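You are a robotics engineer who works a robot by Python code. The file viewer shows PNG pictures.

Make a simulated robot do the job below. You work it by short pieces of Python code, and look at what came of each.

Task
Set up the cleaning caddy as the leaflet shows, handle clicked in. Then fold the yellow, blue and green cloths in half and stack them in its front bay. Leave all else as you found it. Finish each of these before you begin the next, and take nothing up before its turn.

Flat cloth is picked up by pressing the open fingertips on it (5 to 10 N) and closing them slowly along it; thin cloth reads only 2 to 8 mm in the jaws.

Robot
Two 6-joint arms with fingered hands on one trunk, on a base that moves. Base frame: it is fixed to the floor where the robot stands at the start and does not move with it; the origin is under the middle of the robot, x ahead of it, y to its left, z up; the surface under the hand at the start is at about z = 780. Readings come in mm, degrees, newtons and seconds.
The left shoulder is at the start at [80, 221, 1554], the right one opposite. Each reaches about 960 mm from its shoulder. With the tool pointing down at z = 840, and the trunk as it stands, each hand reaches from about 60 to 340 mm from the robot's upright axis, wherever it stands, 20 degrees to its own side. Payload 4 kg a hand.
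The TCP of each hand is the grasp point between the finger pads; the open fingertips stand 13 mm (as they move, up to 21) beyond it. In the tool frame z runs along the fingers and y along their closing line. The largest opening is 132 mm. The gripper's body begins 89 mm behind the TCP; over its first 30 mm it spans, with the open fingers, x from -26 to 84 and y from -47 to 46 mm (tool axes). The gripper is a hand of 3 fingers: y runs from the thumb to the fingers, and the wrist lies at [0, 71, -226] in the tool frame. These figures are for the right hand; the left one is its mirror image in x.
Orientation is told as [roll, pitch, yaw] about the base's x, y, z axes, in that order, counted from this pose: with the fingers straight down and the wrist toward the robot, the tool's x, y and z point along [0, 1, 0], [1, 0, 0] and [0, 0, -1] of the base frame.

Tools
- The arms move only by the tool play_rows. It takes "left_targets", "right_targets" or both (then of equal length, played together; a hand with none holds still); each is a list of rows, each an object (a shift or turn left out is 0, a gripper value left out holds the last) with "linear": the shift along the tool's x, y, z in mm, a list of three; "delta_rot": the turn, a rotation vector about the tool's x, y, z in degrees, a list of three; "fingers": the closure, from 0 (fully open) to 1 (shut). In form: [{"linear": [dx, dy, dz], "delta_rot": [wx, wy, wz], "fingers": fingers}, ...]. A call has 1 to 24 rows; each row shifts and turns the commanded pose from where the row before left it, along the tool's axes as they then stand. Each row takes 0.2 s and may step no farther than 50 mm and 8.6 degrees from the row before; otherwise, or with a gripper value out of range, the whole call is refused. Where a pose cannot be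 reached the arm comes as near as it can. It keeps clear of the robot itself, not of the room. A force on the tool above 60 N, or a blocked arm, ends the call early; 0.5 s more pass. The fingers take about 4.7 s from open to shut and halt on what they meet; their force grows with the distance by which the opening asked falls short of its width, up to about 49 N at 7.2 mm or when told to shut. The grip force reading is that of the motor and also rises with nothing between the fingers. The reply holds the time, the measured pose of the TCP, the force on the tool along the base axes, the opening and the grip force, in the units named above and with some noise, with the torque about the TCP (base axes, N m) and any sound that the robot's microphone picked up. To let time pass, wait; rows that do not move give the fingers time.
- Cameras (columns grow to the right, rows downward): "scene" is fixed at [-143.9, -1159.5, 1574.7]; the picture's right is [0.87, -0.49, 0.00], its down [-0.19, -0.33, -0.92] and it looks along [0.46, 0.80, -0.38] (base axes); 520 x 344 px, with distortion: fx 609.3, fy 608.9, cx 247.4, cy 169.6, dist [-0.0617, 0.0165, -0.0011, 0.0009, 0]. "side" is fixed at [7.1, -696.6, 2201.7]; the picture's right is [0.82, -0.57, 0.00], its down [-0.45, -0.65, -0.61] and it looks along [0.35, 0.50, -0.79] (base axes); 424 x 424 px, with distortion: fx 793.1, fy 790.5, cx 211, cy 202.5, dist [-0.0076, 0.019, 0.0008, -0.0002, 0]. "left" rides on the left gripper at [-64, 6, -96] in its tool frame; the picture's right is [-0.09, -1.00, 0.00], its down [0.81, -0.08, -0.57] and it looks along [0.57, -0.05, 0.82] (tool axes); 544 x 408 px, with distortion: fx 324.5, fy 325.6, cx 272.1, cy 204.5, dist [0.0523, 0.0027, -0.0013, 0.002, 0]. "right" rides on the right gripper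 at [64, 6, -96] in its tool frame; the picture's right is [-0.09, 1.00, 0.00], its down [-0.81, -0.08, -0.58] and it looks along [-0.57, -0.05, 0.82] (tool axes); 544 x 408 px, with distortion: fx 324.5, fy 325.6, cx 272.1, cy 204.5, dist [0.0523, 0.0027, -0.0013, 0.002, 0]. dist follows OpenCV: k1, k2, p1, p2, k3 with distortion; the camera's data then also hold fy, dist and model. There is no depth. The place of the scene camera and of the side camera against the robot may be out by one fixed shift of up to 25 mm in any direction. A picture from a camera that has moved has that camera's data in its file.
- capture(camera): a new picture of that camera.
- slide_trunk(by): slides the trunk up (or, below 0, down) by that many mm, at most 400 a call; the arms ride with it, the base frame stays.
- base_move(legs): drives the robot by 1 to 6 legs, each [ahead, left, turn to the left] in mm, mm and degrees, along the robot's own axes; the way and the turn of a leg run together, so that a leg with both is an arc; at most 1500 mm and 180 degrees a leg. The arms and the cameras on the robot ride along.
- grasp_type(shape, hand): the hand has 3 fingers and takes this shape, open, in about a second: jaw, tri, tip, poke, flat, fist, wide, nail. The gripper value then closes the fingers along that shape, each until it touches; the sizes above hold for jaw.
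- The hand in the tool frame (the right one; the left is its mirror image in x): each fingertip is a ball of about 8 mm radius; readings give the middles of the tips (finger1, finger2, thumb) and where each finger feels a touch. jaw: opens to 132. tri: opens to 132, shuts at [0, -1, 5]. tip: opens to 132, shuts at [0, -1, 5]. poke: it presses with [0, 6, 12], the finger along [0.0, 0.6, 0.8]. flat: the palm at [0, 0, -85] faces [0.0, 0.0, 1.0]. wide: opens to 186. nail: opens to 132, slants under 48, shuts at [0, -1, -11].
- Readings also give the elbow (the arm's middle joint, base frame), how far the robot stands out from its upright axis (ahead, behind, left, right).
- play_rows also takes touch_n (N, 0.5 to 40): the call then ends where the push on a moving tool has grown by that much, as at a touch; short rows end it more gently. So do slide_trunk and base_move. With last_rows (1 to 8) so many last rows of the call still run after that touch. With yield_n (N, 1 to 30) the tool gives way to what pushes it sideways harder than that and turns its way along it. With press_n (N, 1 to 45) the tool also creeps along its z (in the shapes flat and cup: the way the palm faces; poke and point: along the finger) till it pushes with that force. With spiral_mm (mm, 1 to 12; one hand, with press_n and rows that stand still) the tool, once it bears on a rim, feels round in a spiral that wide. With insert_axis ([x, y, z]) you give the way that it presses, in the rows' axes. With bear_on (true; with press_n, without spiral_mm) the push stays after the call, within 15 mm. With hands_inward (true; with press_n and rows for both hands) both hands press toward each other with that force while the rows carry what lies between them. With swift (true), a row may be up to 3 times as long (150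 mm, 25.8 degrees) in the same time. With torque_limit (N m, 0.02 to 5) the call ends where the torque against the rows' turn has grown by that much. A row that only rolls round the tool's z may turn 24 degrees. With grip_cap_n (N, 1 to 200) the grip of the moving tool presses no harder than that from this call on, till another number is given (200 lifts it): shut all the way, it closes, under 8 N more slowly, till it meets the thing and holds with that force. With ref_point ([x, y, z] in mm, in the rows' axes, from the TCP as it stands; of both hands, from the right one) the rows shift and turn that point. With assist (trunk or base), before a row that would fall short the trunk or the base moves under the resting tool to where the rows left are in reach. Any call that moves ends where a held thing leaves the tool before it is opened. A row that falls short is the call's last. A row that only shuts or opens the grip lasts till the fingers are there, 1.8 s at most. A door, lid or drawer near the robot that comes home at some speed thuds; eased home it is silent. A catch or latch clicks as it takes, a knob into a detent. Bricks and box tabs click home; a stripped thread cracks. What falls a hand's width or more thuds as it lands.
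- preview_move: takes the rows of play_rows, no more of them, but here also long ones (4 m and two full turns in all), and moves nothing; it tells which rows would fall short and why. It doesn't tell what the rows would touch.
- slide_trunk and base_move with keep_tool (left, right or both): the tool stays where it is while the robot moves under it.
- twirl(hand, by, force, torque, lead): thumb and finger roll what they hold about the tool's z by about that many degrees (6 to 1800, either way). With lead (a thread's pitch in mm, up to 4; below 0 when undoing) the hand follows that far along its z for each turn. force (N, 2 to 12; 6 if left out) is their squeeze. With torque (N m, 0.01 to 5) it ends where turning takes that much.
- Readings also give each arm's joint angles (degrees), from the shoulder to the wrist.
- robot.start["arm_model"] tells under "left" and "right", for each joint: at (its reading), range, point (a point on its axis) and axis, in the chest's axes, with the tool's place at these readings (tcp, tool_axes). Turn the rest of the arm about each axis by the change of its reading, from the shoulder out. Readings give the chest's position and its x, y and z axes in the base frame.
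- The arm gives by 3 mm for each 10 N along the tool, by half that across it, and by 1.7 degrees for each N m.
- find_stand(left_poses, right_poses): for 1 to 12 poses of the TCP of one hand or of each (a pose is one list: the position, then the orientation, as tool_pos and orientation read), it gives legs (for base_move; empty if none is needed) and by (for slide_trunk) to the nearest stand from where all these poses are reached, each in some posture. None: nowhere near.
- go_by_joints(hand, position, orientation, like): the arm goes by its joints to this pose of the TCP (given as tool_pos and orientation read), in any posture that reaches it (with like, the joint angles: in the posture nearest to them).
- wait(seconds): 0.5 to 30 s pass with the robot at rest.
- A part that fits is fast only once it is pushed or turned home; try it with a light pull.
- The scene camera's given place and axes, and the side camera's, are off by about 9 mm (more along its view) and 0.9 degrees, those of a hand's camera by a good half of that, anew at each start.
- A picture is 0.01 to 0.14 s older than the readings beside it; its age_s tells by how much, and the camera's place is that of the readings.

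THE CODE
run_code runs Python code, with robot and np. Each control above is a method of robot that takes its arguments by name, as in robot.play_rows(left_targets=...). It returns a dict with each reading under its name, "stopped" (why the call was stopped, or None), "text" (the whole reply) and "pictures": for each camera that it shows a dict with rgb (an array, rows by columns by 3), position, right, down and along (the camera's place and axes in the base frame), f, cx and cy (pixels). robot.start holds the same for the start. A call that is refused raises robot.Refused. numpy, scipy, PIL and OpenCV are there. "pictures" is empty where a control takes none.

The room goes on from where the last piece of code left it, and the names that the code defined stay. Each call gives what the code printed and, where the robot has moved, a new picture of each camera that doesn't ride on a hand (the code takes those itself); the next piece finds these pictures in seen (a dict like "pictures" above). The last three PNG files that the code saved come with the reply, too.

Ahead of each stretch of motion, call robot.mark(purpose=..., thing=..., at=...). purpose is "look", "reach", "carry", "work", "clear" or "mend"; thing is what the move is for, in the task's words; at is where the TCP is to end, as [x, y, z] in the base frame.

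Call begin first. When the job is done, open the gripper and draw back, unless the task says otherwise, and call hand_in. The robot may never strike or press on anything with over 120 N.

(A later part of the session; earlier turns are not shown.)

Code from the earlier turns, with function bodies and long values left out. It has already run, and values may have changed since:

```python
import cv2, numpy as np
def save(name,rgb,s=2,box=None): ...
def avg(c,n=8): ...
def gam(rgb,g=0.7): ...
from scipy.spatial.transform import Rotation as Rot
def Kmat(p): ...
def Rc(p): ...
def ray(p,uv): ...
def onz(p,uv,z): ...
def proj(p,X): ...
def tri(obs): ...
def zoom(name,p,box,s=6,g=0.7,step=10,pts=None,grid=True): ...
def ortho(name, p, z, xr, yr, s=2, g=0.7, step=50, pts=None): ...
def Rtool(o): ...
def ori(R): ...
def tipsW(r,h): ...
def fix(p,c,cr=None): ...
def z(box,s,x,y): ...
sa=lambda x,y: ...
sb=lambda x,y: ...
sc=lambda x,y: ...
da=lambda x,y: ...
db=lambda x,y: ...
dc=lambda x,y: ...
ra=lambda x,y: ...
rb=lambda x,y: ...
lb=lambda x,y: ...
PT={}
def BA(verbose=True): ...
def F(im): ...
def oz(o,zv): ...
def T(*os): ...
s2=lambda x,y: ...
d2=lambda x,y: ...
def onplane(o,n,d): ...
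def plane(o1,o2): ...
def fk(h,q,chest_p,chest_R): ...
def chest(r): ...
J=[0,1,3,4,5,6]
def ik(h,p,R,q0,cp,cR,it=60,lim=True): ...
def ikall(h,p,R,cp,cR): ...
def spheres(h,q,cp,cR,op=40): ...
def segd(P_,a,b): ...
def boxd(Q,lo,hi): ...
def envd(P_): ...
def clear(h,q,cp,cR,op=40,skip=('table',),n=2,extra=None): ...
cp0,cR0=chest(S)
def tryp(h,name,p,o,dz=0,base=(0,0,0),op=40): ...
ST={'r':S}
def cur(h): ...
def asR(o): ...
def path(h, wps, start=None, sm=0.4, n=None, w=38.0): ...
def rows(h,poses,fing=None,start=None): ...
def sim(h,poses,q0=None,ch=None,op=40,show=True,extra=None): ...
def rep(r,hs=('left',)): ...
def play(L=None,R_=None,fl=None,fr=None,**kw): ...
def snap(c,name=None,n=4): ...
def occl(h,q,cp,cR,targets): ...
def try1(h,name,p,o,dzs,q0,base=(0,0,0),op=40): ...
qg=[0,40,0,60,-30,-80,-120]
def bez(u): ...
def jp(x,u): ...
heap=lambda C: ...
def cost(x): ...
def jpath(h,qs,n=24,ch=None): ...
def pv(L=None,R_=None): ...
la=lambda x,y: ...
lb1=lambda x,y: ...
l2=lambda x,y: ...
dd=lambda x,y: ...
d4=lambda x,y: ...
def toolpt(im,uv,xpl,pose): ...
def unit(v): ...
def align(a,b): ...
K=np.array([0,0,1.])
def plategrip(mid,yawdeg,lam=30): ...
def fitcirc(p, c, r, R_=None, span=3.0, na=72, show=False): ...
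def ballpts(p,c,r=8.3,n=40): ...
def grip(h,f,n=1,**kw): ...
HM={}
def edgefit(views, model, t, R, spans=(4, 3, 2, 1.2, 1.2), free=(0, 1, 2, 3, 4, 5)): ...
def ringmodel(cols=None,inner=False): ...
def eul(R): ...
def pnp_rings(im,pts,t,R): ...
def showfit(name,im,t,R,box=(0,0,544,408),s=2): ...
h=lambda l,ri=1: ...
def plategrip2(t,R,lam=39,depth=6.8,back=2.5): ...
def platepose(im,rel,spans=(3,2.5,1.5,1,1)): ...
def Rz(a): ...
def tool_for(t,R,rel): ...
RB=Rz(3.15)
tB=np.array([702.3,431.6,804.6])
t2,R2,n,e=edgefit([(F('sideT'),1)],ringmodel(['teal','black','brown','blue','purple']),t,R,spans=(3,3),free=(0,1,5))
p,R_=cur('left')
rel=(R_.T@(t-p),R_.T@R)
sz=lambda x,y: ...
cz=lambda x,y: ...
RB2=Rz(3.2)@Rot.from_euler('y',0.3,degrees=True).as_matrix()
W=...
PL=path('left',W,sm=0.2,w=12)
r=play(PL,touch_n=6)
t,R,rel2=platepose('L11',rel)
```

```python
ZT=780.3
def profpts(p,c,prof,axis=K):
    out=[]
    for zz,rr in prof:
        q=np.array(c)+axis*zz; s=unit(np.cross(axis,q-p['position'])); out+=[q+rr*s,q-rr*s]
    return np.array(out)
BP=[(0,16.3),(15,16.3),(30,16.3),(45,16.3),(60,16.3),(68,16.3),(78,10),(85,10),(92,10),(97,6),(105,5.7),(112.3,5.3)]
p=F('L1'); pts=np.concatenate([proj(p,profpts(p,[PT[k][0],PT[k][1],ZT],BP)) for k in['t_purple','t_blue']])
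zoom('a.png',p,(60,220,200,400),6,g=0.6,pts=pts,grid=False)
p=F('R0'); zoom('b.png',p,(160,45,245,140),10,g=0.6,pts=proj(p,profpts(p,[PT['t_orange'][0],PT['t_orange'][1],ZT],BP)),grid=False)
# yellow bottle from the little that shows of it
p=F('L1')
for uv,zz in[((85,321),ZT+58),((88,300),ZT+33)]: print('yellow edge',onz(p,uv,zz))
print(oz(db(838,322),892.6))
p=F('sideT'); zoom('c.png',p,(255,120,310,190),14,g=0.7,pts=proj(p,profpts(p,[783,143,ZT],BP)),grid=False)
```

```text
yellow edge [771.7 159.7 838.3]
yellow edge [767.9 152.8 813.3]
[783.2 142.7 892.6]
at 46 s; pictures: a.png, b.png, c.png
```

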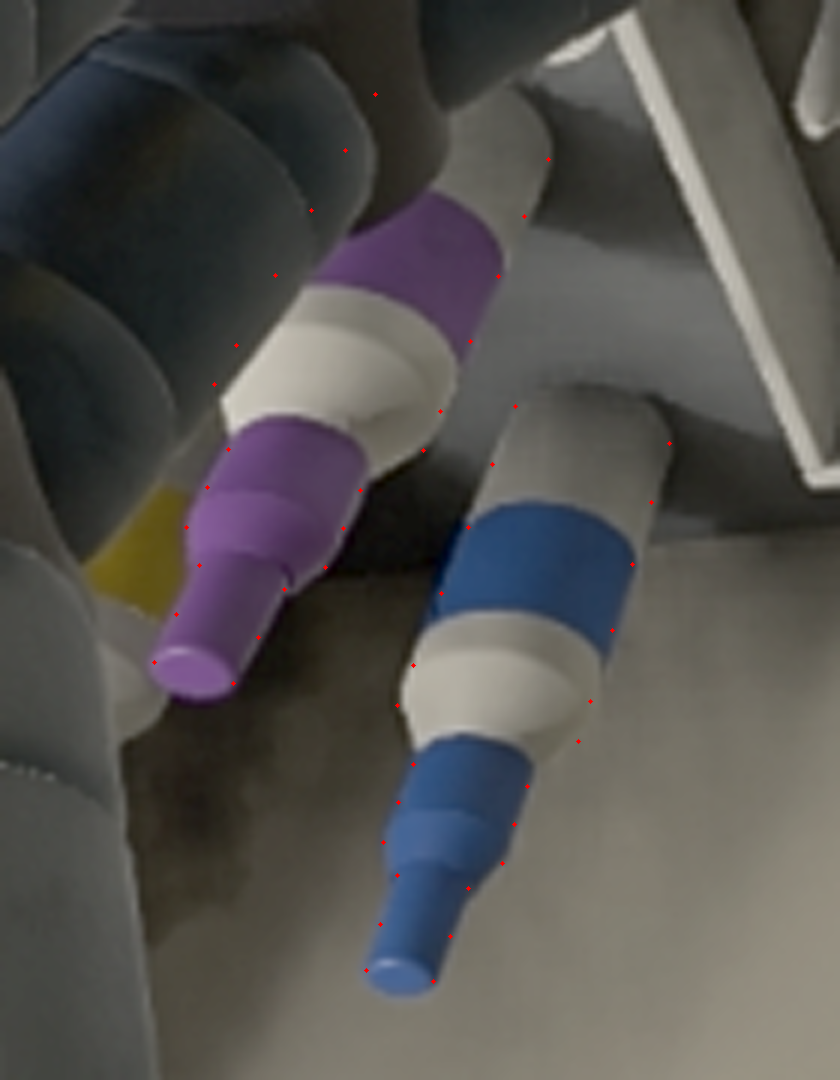

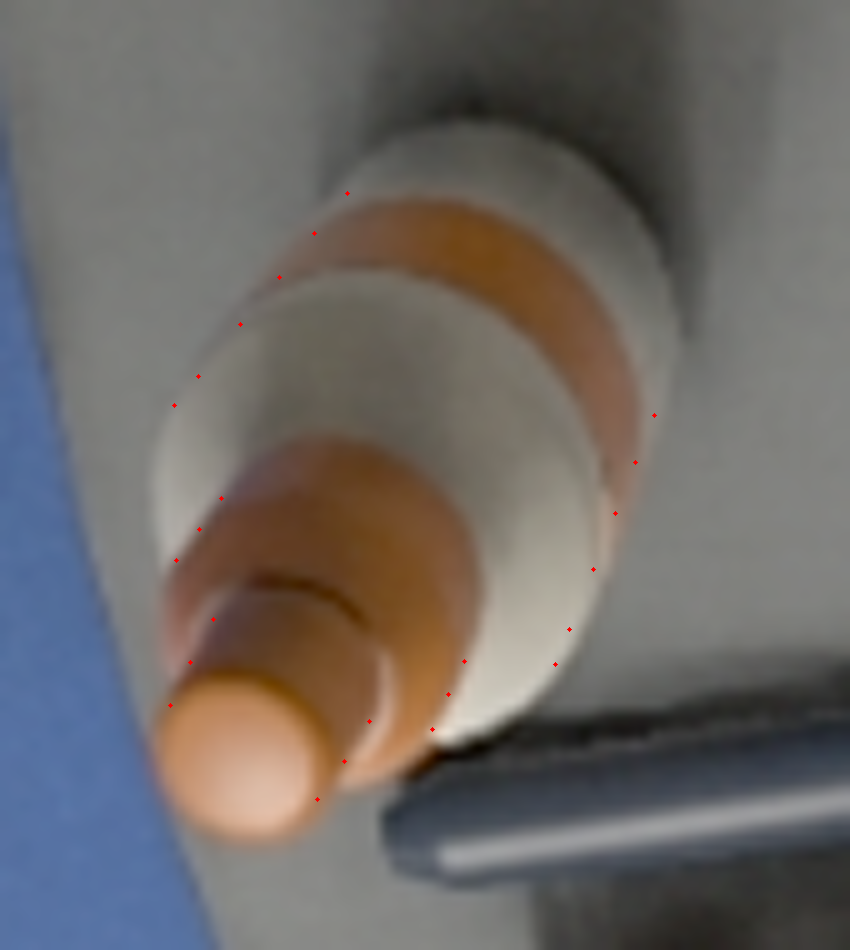

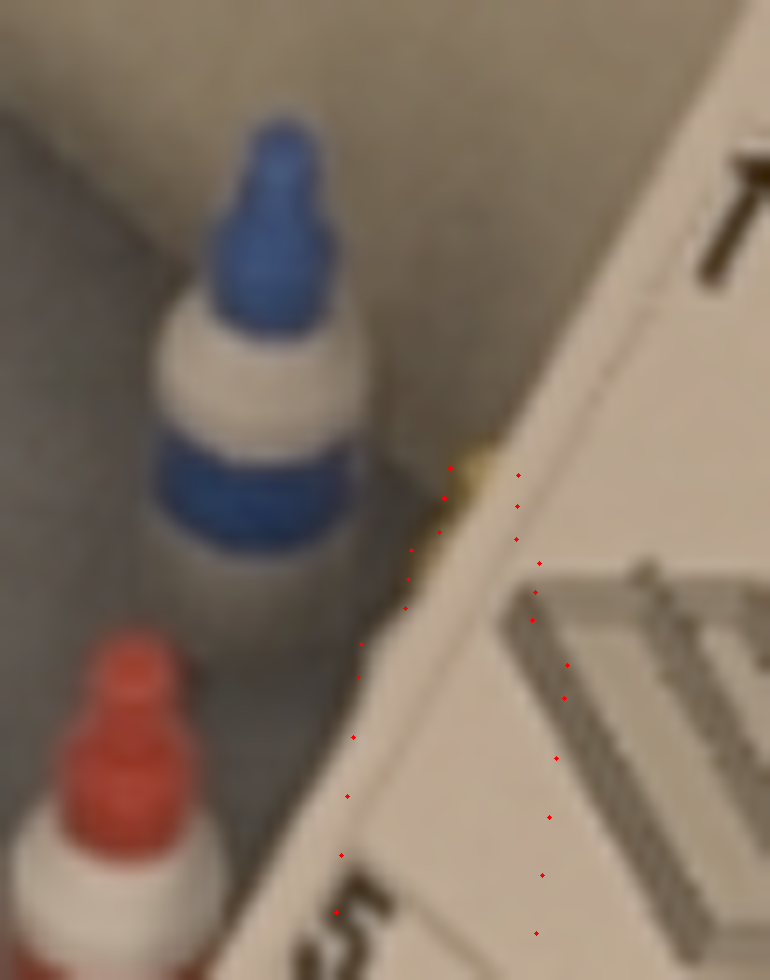

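```python
def spheres(h,q,cp,cR,op=40):
    t,R,pts,axs=fk(h,q,cp,cR); L=[]
    def cap(n,a,b,r1,r2,k=5):
        for u in np.linspace(0,1,k): L.append((n,a+(b-a)*u,r1+(r2-r1)*u))
    cap('upper',pts[1],pts[3],70,62,6); cap('elbow',pts[3]-axs[3]*35,pts[3]+axs[3]*35,64,64,3)
    cap('fore',pts[4],pts[5],54,42,6); cap('wrist',pts[5]-axs[5]*25,pts[5]+axs[5]*25,41,41,3)
    cap('flange',pts[5],pts[6],38,36,3)
    sx=1 if h=='right' else -1; W=lambda x,y,z_:t+R@np.array([sx*x,y,z_])
    L.append(('palm',W(0,0,-125),47)); L.append(('cam',W(68,6,-104),21))
    yt=op/2+8.5; yb=yt+np.interp(op,[0,45,60,104,132],[16,14,12,0,-6]); yk=np.interp(op,[0,45,132],[48,54,58])
    for x,sg in[(12,1),(-12,1),(0,-1)]:
        cap('fing',W(x,sg*34,-88),W(x,sg*yk,-42),11,12,4); cap('fing',W(x,sg*yk,-42),W(x,sg*yb,-11),12,10,4); cap('fing',W(x,sg*yb,-11),W(x,sg*yt,5),10,9,3)
    return L
OBJ={k:PT['t_'+k][:2].copy() for k in['red','orange','green','blue','purple','pink','teal','black','brown']}; OBJ['yellow']=np.array([784,142.]); OZ={k:ZT for k in OBJ}
JARS=['pink','teal','black','brown']
def cyl(C,c,r,z1):
    d=np.c_[np.linalg.norm(C[:,:2]-c,axis=1)-r,C[:,2]-z1]; return np.linalg.norm(np.maximum(d,0),axis=1)+np.minimum(d.max(1),0)
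def things(skip=()):
    ex={}
    for k in OBJ:
        if k in skip: continue
        ex[k]=(lambda C,k=k:cyl(C,OBJ[k],18.5,OZ[k]+49)) if k in JARS else (lambda C,k=k:np.minimum.reduce([cyl(C,OBJ[k],16.5,OZ[k]+70),cyl(C,OBJ[k],10,OZ[k]+94),cyl(C,OBJ[k],6,OZ[k]+113)]))
    ex['caddy']=lambda C:boxd((C-[702.3,431.7,0])@RB,[-222.5,-159,700],[60.5,159,822])
    return ex
def Rhand(yaw,lean=0,tilt=0): return Rtool([0,0,yaw])@Rot.from_euler('yx',[lean,tilt],degrees=True).as_matrix()
def capgrip(c,z0,R,hz=83): return np.array([c[0],c[1],z0+hz])-R@np.array([0,-2.2,4.3])
tPl=np.array([702.3,431.8,808.]); RPl=Rz(3.05); HOLE={k:tPl+RPl@HM[k][0] for k in HM}; ZF=786.5
ch=(cp0+[0,0,-200],cR0)
def search(k,c,z0,skip,yaws,leans=(0,),tilts=(0,),top=3,hz=83,op=36,ch=ch):
    out=[]; ex=things(skip); q=qg
    for yaw in yaws:
      for le in leans:
        for ti in tilts:
            R=Rhand(yaw,le,ti); p=capgrip(c,z0,R,hz); q,e=ik('left',p,R,qg,*ch,it=30)
            if e>1: continue
            q2,e=ik('left',p+[0,0,35],R,q,*ch,it=20)
            if e>1: continue
            cl=sorted(clear('left',q,*ch,op,extra=ex)+clear('left',q2,*ch,op,extra=ex))[0]
            out.append((min(cl[0],25)-0.4*abs(le)-0.8*abs(ti),yaw,le,ti,cl,q[J].round(0).tolist()))
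    for o in sorted(out,key=lambda o:-o[0])[:top]: print(k,o[1:])
print(Rhand(-90,15)[:,2])
search('purple',OBJ['purple'],ZT,['purple'],range(-170,-89,20))
search('red',OBJ['red'],ZT,['purple','red'],range(-170,-89,20),(0,8))
search('blue',OBJ['blue'],ZT,['purple','red','blue'],range(-150,-79,15),(10,16,22))
search('yellow',OBJ['yellow'],ZT,['purple','red','blue','yellow'],range(-170,-109,15),(10,16,22),(-8,0,8))
search('green',OBJ['green'],ZT,['green'],range(-175,-109,15))
search('redhole',HOLE['red'],ZF,OBJ,range(-130,-89,10))
```

```text
[ 0.3  0.  -1. ]
purple (-150, 0, 0, (28, 'red', 'fing'), [-4.0, 32.0, 71.0, -23.0, -69.0, -144.0])
purple (-170, 0, 0, (22, 'blue', 'fing'), [-2.0, 30.0, 74.0, -8.0, -65.0, -167.0])
purple (-130, 0, 0, (18, 'red', 'fing'), [-6.0, 35.0, 65.0, -33.0, -78.0, -123.0])
red (-170, 0, 0, (8, 'yellow', 'fing'), [-9.0, 32.0, 71.0, -13.0, -65.0, -159.0])
red (-170, 8, 0, (11, 'yellow', 'fing'), [-6.0, 30.0, 74.0, -5.0, -63.0, -160.0])
red (-150, 0, 0, (6, 'leaflet', 'fing'), [-11.0, 34.0, 67.0, -27.0, -71.0, -137.0])
blue (-120, 22, 0, (13, 'bwall', 'fing'), [-2.0, 39.0, 56.0, -30.0, -61.0, -103.0])
blue (-120, 16, 0, (10, 'bwall', 'fing'), [-3.0, 43.0, 49.0, -32.0, -64.0, -104.0])
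blue (-105, 16, 0, (8, 'yellow', 'fing'), [-5.0, 47.0, 43.0, -39.0, -71.0, -87.0])
yellow (-155, 10, 0, (1, 'leaflet', 'fing'), [-7.0, 43.0, 52.0, -16.0, -56.0, -140.0])
yellow (-155, 16, 0, (3, 'bwall', 'fing'), [-5.0, 40.0, 56.0, -10.0, -54.0, -141.0])
yellow (-155, 22, 0, (5, 'bwall', 'fing'), [-3.0, 37.0, 58.0, -4.0, -51.0, -143.0])
green (-175, 0, 0, (150, 'table', 'elbow'), [-67.0, -15.0, 130.0, -38.0, -98.0, -119.0])
green (-160, 0, 0, (146, 'table', 'elbow'), [-68.0, -12.0, 127.0, -42.0, -108.0, -109.0])
redhole (-120, 0, 0, (6, 'lwall', 'fing'), [24.0, 54.0, 31.0, -28.0, -54.0, -134.0])
redhole (-110, 0, 0, (2, 'lwall', 'fing'), [23.0, 59.0, 21.0, -34.0, -56.0, -120.0])
redhole (-130, 0, 0, (0, 'lwall', 'cam'), [25.0, 51.0, 36.0, -20.0, -52.0, -148.0])
at 46 s; pictures: none, as the robot has not moved
```

```python
pose11=cur('left')
for n,uv,xp in [('th knuckle (tip -28)',(504,278),-11),('th edge',(452,268),-11),('B knuckle (tip 13)',(72,277),1.5),('B edge',(113,270),1.5),('B barrel',(166,208),3),('A barrel (tip 42)',(62,141),-21)]: print(n,toolpt('L11',uv,xp,pose11))
search('yellow',OBJ['yellow'],ZT,['purple','red','blue','yellow'],range(-185,-149,10),(8,14,20),(-16,-8,8,16),top=5,op=32)
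search('redhole',HOLE['red'],ZF,OBJ,range(-130,-109,10),(-6,-12),(0,-8,8),top=4,op=32,ch=(cp0+[0,0,-220],cR0))
```

```text
th knuckle (tip -28) [-11.  -54.6 -46.1]
th edge [-11.  -43.9 -44.1]
B knuckle (tip 13) [  1.5  44.7 -42.2]
B edge [  1.5  36.4 -39.4]
B barrel [  3.   30.9 -10.7]
A barrel (tip 42) [-21.   53.5 -16.4]
yellow (-165, 8, 8, (4, 'leaflet', 'palm'), [-7.0, 37.0, 60.0, -14.0, -50.0, -151.0])
yellow (-165, 14, 8, (5, 'bwall', 'fing'), [-5.0, 35.0, 62.0, -6.0, -48.0, -154.0])
yellow (-175, 8, 8, (2, 'bwall', 'fing'), [-5.0, 37.0, 59.0, -2.0, -48.0, -166.0])
yellow (-175, 8, 16, (8, 'leaflet', 'palm'), [-6.0, 31.0, 66.0, -4.0, -41.0, -165.0])
yellow (-165, 20, 8, (6, 'bwall', 'fing'), [-3.0, 34.0, 63.0, 2.0, -45.0, -157.0])
redhole (-130, -12, 8, (24, 'lwall', 'fing'), [20.0, 50.0, 40.0, -38.0, -56.0, -142.0])
redhole (-130, -12, 0, (16, 'lwall', 'cam'), [21.0, 61.0, 19.0, -34.0, -53.0, -141.0])
redhole (-130, -6, 8, (19, 'lwall', 'cam'), [22.0, 46.0, 48.0, -31.0, -55.0, -145.0])
redhole (-120, -6, 0, (10, 'lwall', 'fing'), [23.0, 60.0, 23.0, -33.0, -56.0, -133.0])
at 46 s; pictures: none, as the robot has not moved
```

```python
def capgrip(c,z0,R,hz=83): return np.array([c[0],c[1],z0+hz])-R@np.array([0,2.2,4.3])
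fo=lambda w:float(np.clip(1-w/132,0,1))
p,R_=cur('left')
robot.mark(purpose='work',thing='caddy insert',at=(p-[0,0,1]).round().tolist())
r=play(path('left',[(p-[0,0,5],R_,10)],sm=0.1),touch_n=12)
t,R,_=platepose('L11',rel,spans=(2,1.5,1,1))
robot.mark(purpose='clear',thing='caddy insert',at=(p+[0,0,40]).round().tolist())
r=grip('left',fo(77))
print((tipsW(r,'left')-tPl)@RPl)
```

```text
t=46.9 stopped: None {}
  left [730.6, 466.6, 809.0] [43.5, -9.2, -82.6] F [-1.9, -0.2, 7.5] T [-0.04, -0.26, -0.13] w 44.5 g 34.7 q [20.1, 27.6, 0.0, 50.5, -39.3, -41.0, -61.5]
  extra {'left_touch': [[-11.3, 38.0, 4.6], [8.4, 12.4, 11.4], [-0.8, -22.3, 3.0]], "left joints allow a turn about the tool's z of": [40.0, -90.0]}
plate [702.1 431.7 808.2] [-0.1, 0.0, 2.93] 185 0.51
tips [[27.9, -11.6, -3.7], [42.3, 21.7, 9.0], [29.1, 60.7, -4.9]]
t=49.7 stopped: None {}
  left [730.8, 467.7, 809.5] [43.4, -9.0, -82.6] F [0.3, 0.4, -0.3] T [-0.04, -0.03, -0.16] w 80.7 g 0.1 q [20.1, 27.4, 0.0, 51.2, -39.2, -41.3, -61.9]
  extra {'left_mean force': [-0.05, -0.7, -0.25], 'left_touch': [None, None, [-8.9, -58.0, -20.1]], 'right_mean force': [0.13, 0.44, 0.05], "left joints allow a turn about the tool's z of": [50.0, -100.0]}
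  tips [[-11.9, 47.1, 4.3], [12.5, 46.8, 4.7], [0.1, -52.8, 4.6]]
[[ 28.4 -14.2  -2.3]
 [ 46.1 -10.   13.9]
 [ 29.7  86.1 -10. ]]
at 50 s; pictures: scene, side, a.png
```

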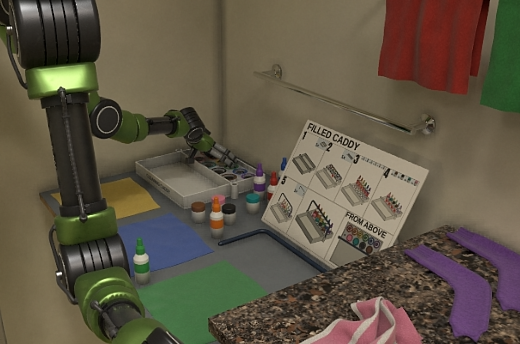

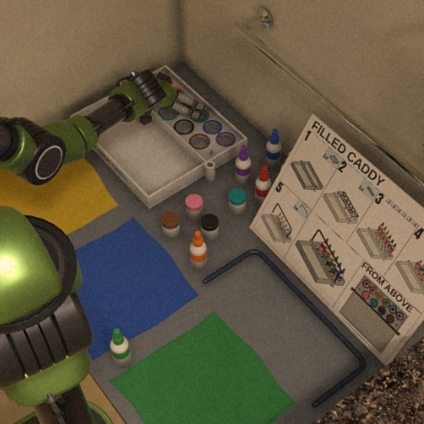

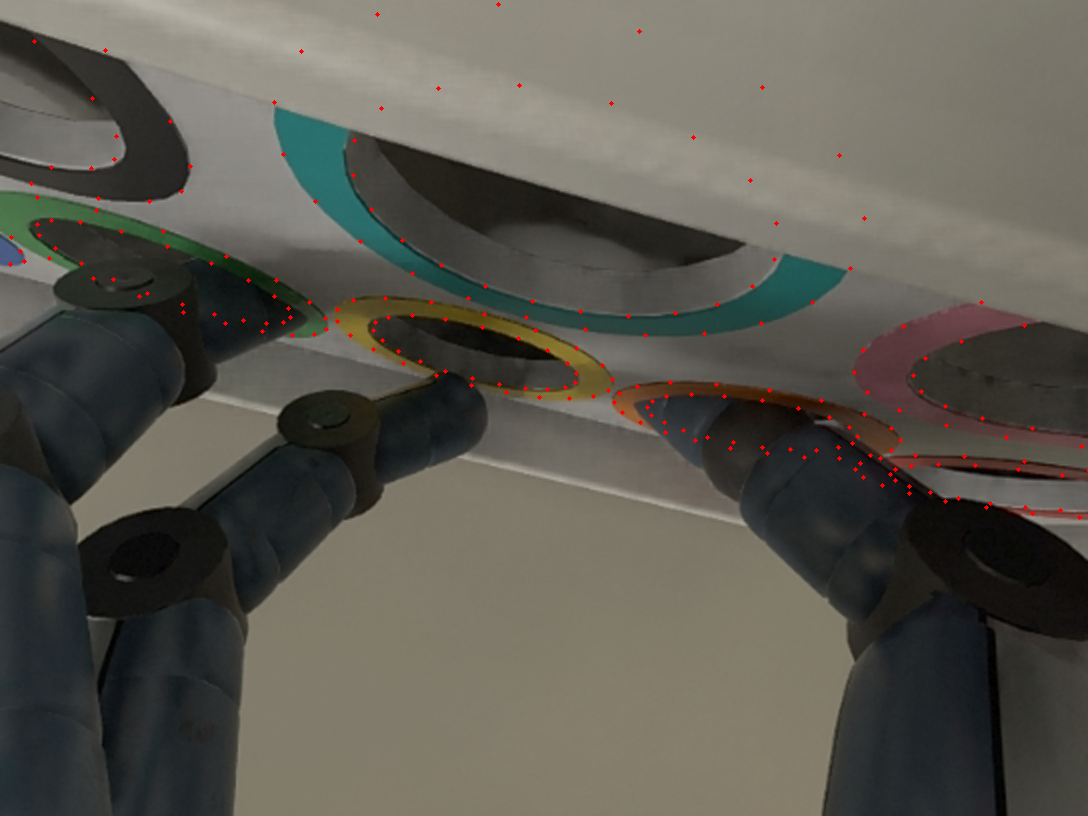

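```python
snap('left','L12',4); snap('side','sideT',8)
t,R,n,e=edgefit([(F('sideT'),1)],ringmodel(['black','brown','blue','purple']),tPl+[0,5,0],RPl,spans=(5,4,3,3),free=(0,1,5)); print('side',t,eul(R),n,e)
t,R,n,e=edgefit([(F('L12'),1)],ringmodel(['teal','black','yellow','green','orange','pink']),t,R,spans=(2.5,1.5,1,1)); print('hand',t,eul(R),n,e); print((tipsW(ST['r'],'left')-t)@R)
showfit('a.png','L12',t,R); showfit('b.png','sideT',t,R,(60,50,280,220),6)
```

```text
side [701.6 439.4 808. ] [0.0, 0.0, 4.46] 237 0.13295656944430076
hand [701.  439.5 808.1] [-0.13, -0.34, 4.55] 183 0.3103205531626084
[[ 28.7 -22.7  -2.6]
 [ 46.6 -19.   13.5]
 [ 32.6  77.5 -10.1]]
at 50 s; pictures: a.png, b.png
```

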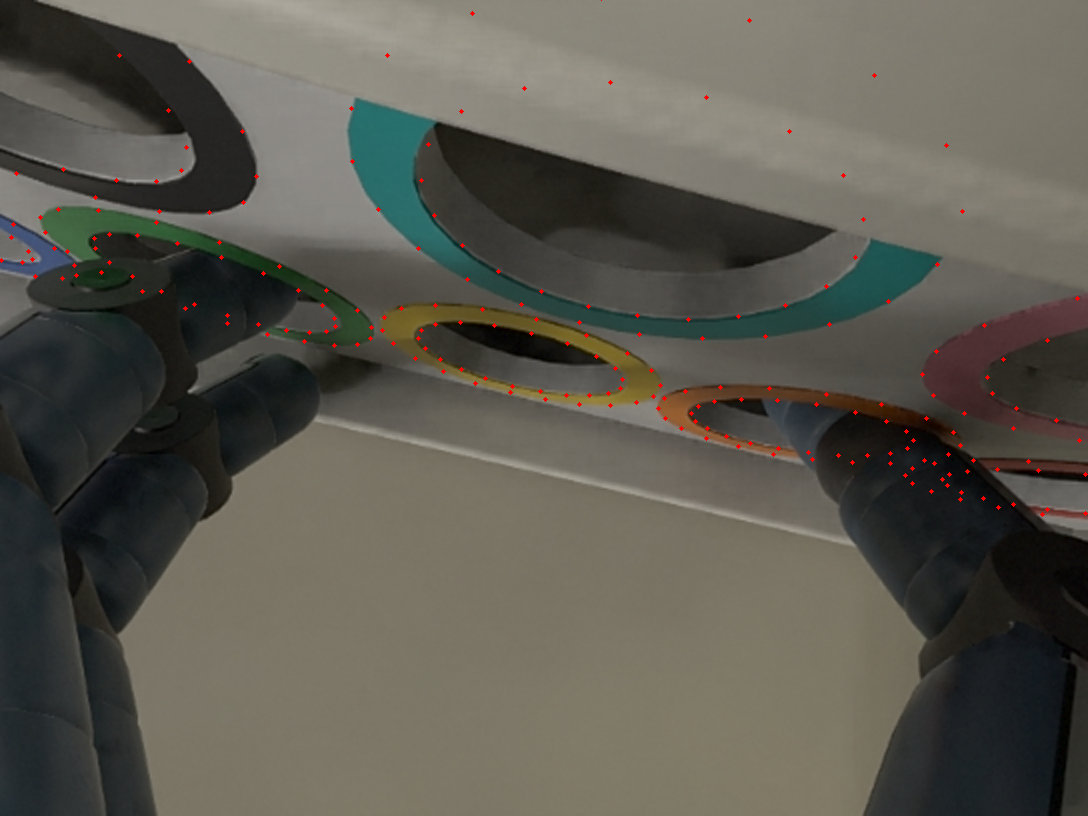

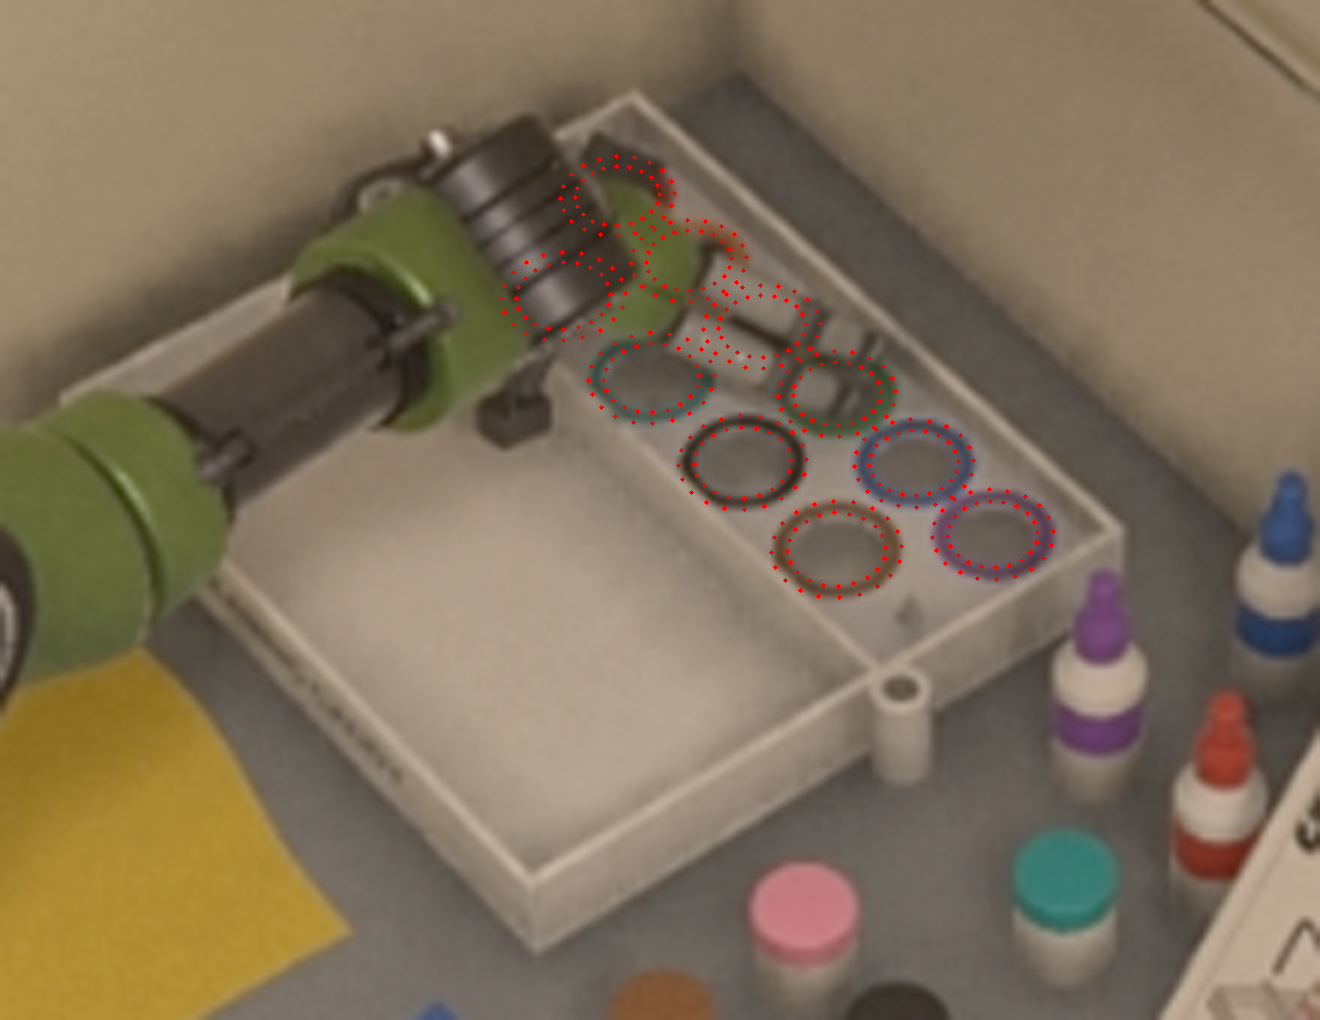

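```python
p,R_=cur('left'); u=-R[:,1]
robot.mark(purpose='mend',thing='cleaning caddy',at=(p+u*29).round().tolist())
r=play(path('left',[(p+u*6+[-1.5,0,2.5],R_,25),(p+u*29+[-2,0,2.5],R_,25)],sm=0.3))
snap('left','L12',4); snap('side','sideT',8)
best=None
for dy in(-12,-18,-24):
  for da in(0,-3):
    a_=edgefit([(F('sideT'),1)],ringmodel(['black','brown','blue','purple']),t+[-2,dy,0],Rz(da)@R,spans=(5,4,3,3),free=(0,1,5))
    if best is None or a_[3]<best[3]: best=a_
t,R=best[:2]; print('side',t,eul(R),best[2:])
t,R,n,e=edgefit([(F('L12'),1)],ringmodel(['teal','black','yellow','green','orange','pink']),t,R,spans=(2.5,1.5,1,1)); print('hand',t,eul(R),n,e); print((tipsW(ST['r'],'left')-t)@R)
showfit('a.png','L12',t,R); showfit('b.png','sideT',t,R,(60,50,280,220),6)
```

```text
t=51.9 stopped: None {}
  left [731.1, 438.1, 808.1] [43.2, -9.3, -82.8] F [-0.8, 3.8, 1.4] T [-0.28, -0.07, -0.54] w 75.1 g 0.0 q [17.2, 25.6, 0.0, 54.0, -39.9, -43.9, -60.1]
  extra {'left_touch': [[-15.2, 57.0, -1.4], [15.8, 49.2, 13.8], [-8.9, -53.5, -20.1]], "left joints allow a turn about the tool's z of": [50.0, -290.0]}
side [699.9 419.4 808.1] [-0.13, -0.34, 2.78] (233, 0.13367831547162914)
hand [699.1 419.3 808.2] [-0.04, -0.3, 3.14] 181 0.24082442712245622
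[[ 30.3 -29.8  -4.8]
 [ 48.1 -28.   11.9]
 [ 32.4  62.6 -11.2]]
at 52 s; pictures: scene, side, a.png, b.png
```

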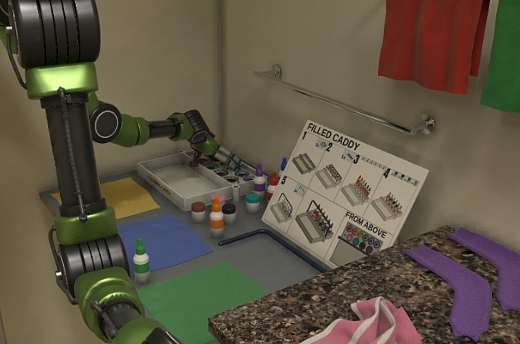

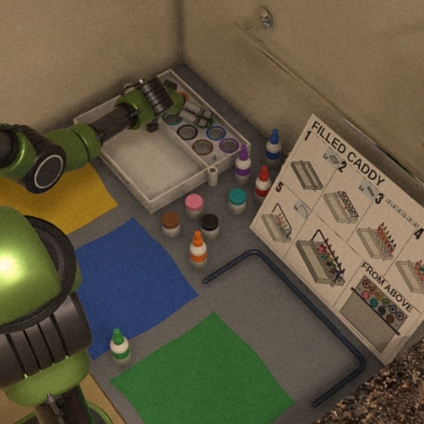

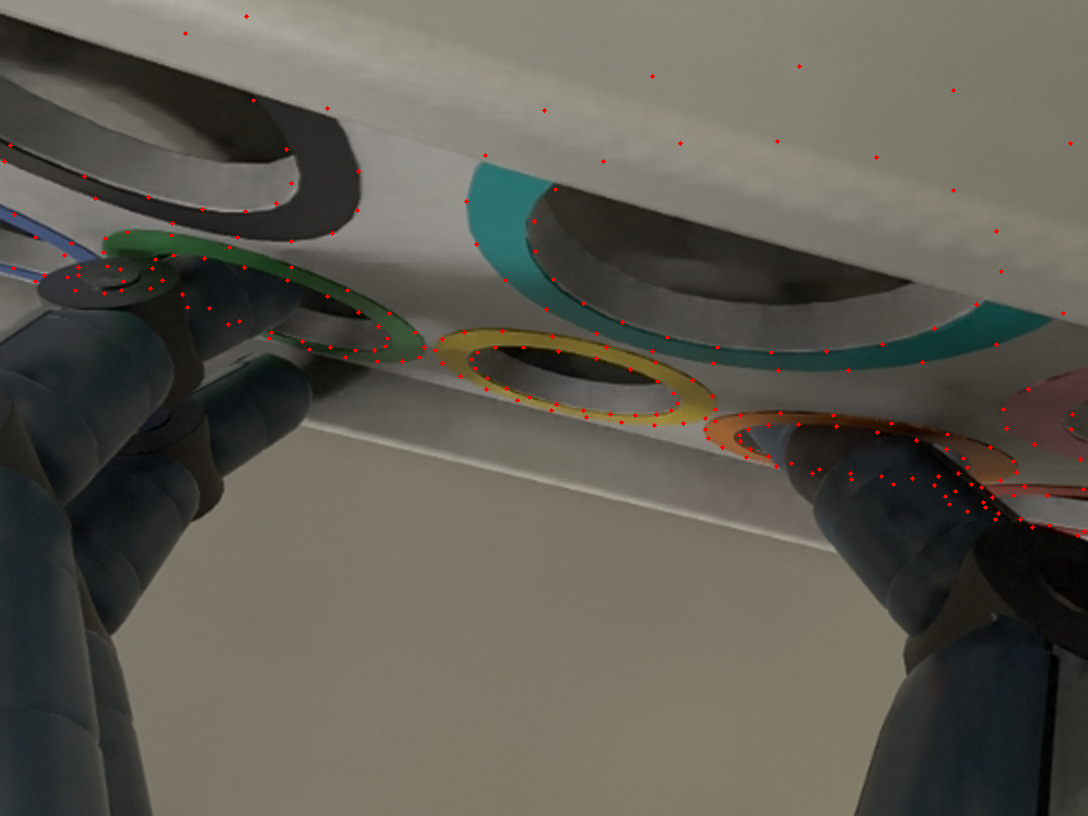

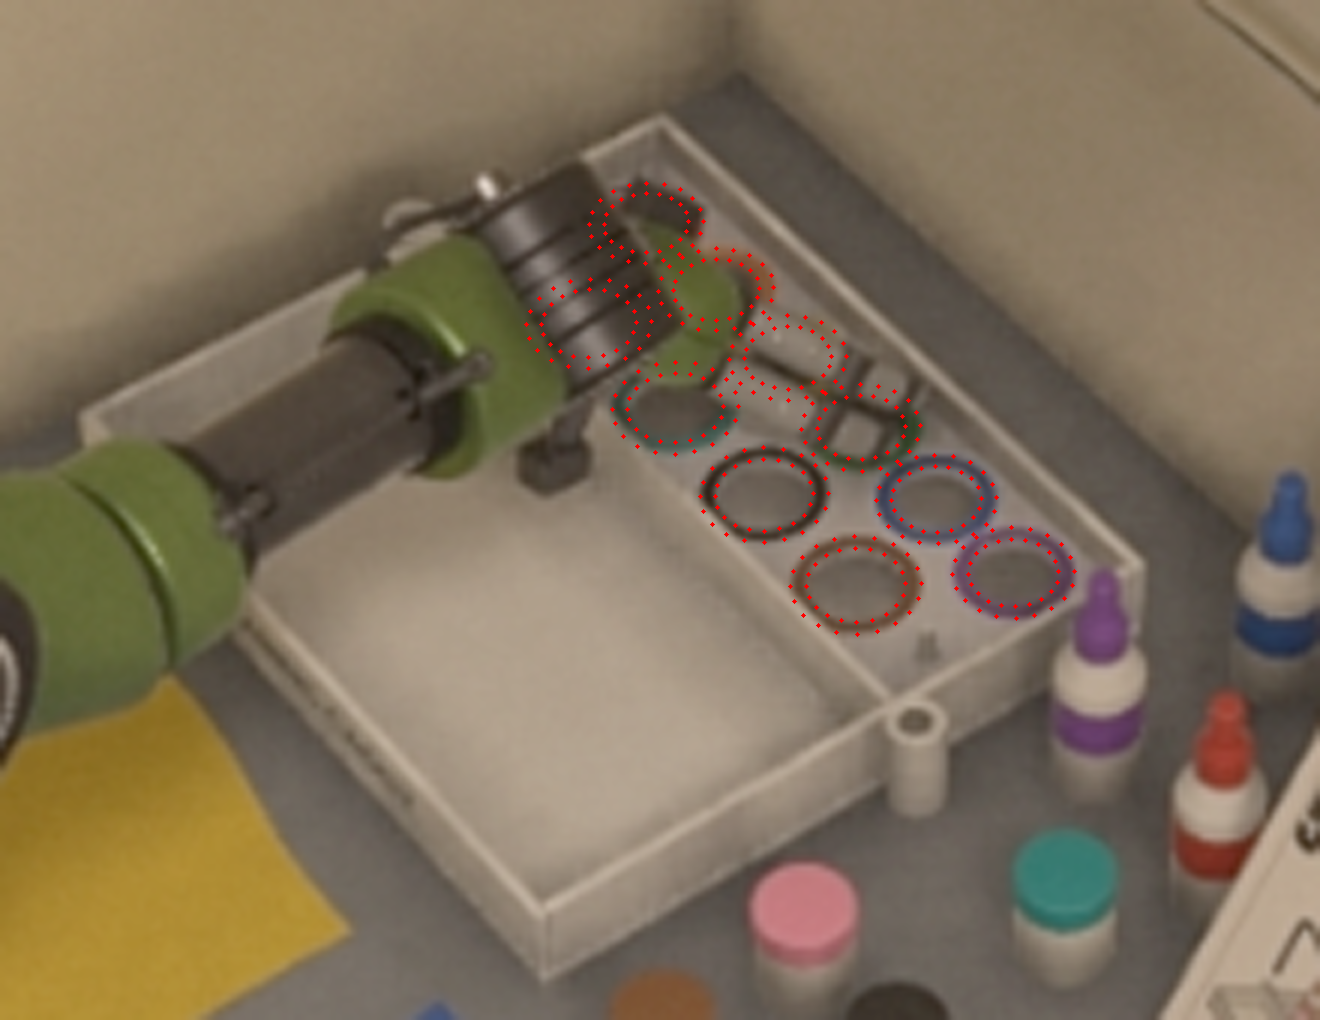

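```python
tPl=np.array([699.3,419.3,808.1]); RPl=Rz(3.0); HOLE={k:tPl+RPl@HM[k][0] for k in HM}
def things(skip=()):
    ex={}
    for k in OBJ:
        if k in skip: continue
        ex[k]=(lambda C,k=k:cyl(C,OBJ[k],18.5,OZ[k]+49)) if k in JARS else (lambda C,k=k:np.minimum.reduce([cyl(C,OBJ[k],16.5,OZ[k]+70),cyl(C,OBJ[k],10,OZ[k]+94),cyl(C,OBJ[k],6,OZ[k]+113)]))
    ex['caddy']=lambda C:boxd((C-[tPl[0],tPl[1],0])@RPl,[-222.5,-159,700],[60.5,159,822])
    return ex
p,R_=cur('left'); Rb=Rhand(-150); pb=capgrip(OBJ['purple'],ZT,Rb)
robot.mark(purpose='clear',thing='caddy insert',at=(p+[-10,8,45]).round().tolist())
PL=path('left',[(p+[-3,7,4],R_,25),(p+[-7,8,16],R_,30),(p+[-10,8,40],R_,70)],sm=0.2); n1=len(PL)
PL2=path('left',[((715,380,925),Rhand(-105,22),120),(pb+[0,0,55],Rb,120)],start=PL[-1])
sim('left',PL2,op=60,extra=things(['purple']))
r=play(PL[:-1],touch_n=8)
```

```text
left 14 rows; ik err 0.2 end [  -4.   33.   70.  -22.  -69. -145.] min [  -4.   23.   65.  -34.  -69. -145.] max [ 18.  33.  76. -22. -51. -71.] 
    [(12, 'caddy', 'fing', 0), (42, 'bar', 'palm', 13), (42, 'red', 'fing', 13), (45, 'blue', 'fing', 13)]
t=54.8 stopped: None {}
  left [721.8, 445.4, 840.5] [43.1, -9.2, -82.3] F [0.0, 0.1, -1.8] T [-0.05, -0.16, -0.14] w 78.5 g 0.1 q [18.1, 22.7, 0.0, 64.1, -35.5, -49.4, -66.6]
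  extra {"left joints allow a turn about the tool's z of": [60.0, -280.0]}
at 55 s; pictures: scene, side
```

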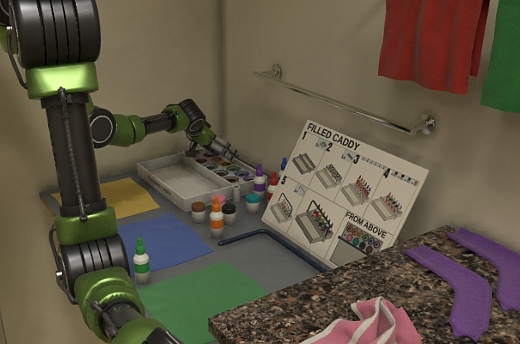

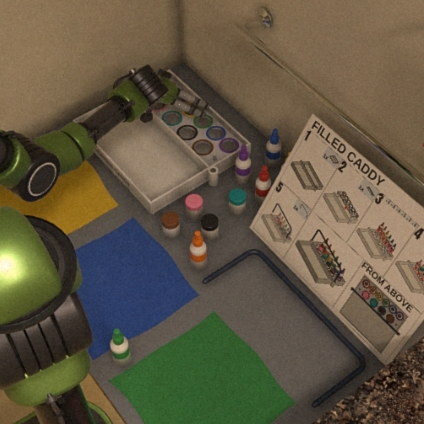

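```python
snap('left','L13',4)
t,R,n,e=edgefit([(F('L13'),1)],ringmodel(),tPl,RPl,spans=(2.5,1.5,1,1)); print('hand',t,eul(R),n,e)
robot.mark(purpose='reach',thing='purple bottle',at=pb.round().tolist())
PL2=path('left',[((715,385,925),Rhand(-108,20),130),(pb+[0,0,55],Rb,130)])
r=play(PL2,fl=fo(36)); print(r['left_fingertips'])
snap('left','L14',6); snap('side','side2',8); snap('scene','scene2',8)
p=F('L14'); zoom('a.png',p,(0,0,544,408),2,step=20,g=0.6,pts=np.concatenate([proj(p,profpts(p,[*OBJ[k],ZT],BP)) for k in['purple','red','yellow','blue']]))
t,R,n,e=edgefit([(F('side2'),1)],ringmodel(['red','orange','yellow','pink','teal']),tPl,RPl,spans=(4,3,3),free=(0,1,5)); print('side',t,eul(R),n,e)
showfit('b.png','side2',t,R,(100,50,280,200),6)
```

```text
hand [698.6 419.7 808. ] [-0.2, -0.79, 3.5] 303 0.45637465157475315
t=58.1 stopped: None {}
  left [715.8, 216.2, 924.0] [-0.1, 0.0, -150.0] F [0.3, 0.0, 0.1] T [0.01, 0.04, -0.01] w 35.5 g 0.2 q [-3.9, 32.3, 0.0, 71.3, -22.4, -70.1, -144.8]
  extra {"left joints allow a turn about the tool's z of": [20.0, -90.0]}
[[-11.5, 25.7, 5.2], [12.0, 26.0, 5.7], [0.2, -27.7, 3.7]]
side [698.1 419.5 808.1] [0.0, 0.0, 3.47] 145 0.13320314320145749
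at 58 s; pictures: scene, side, a.png, b.png
```

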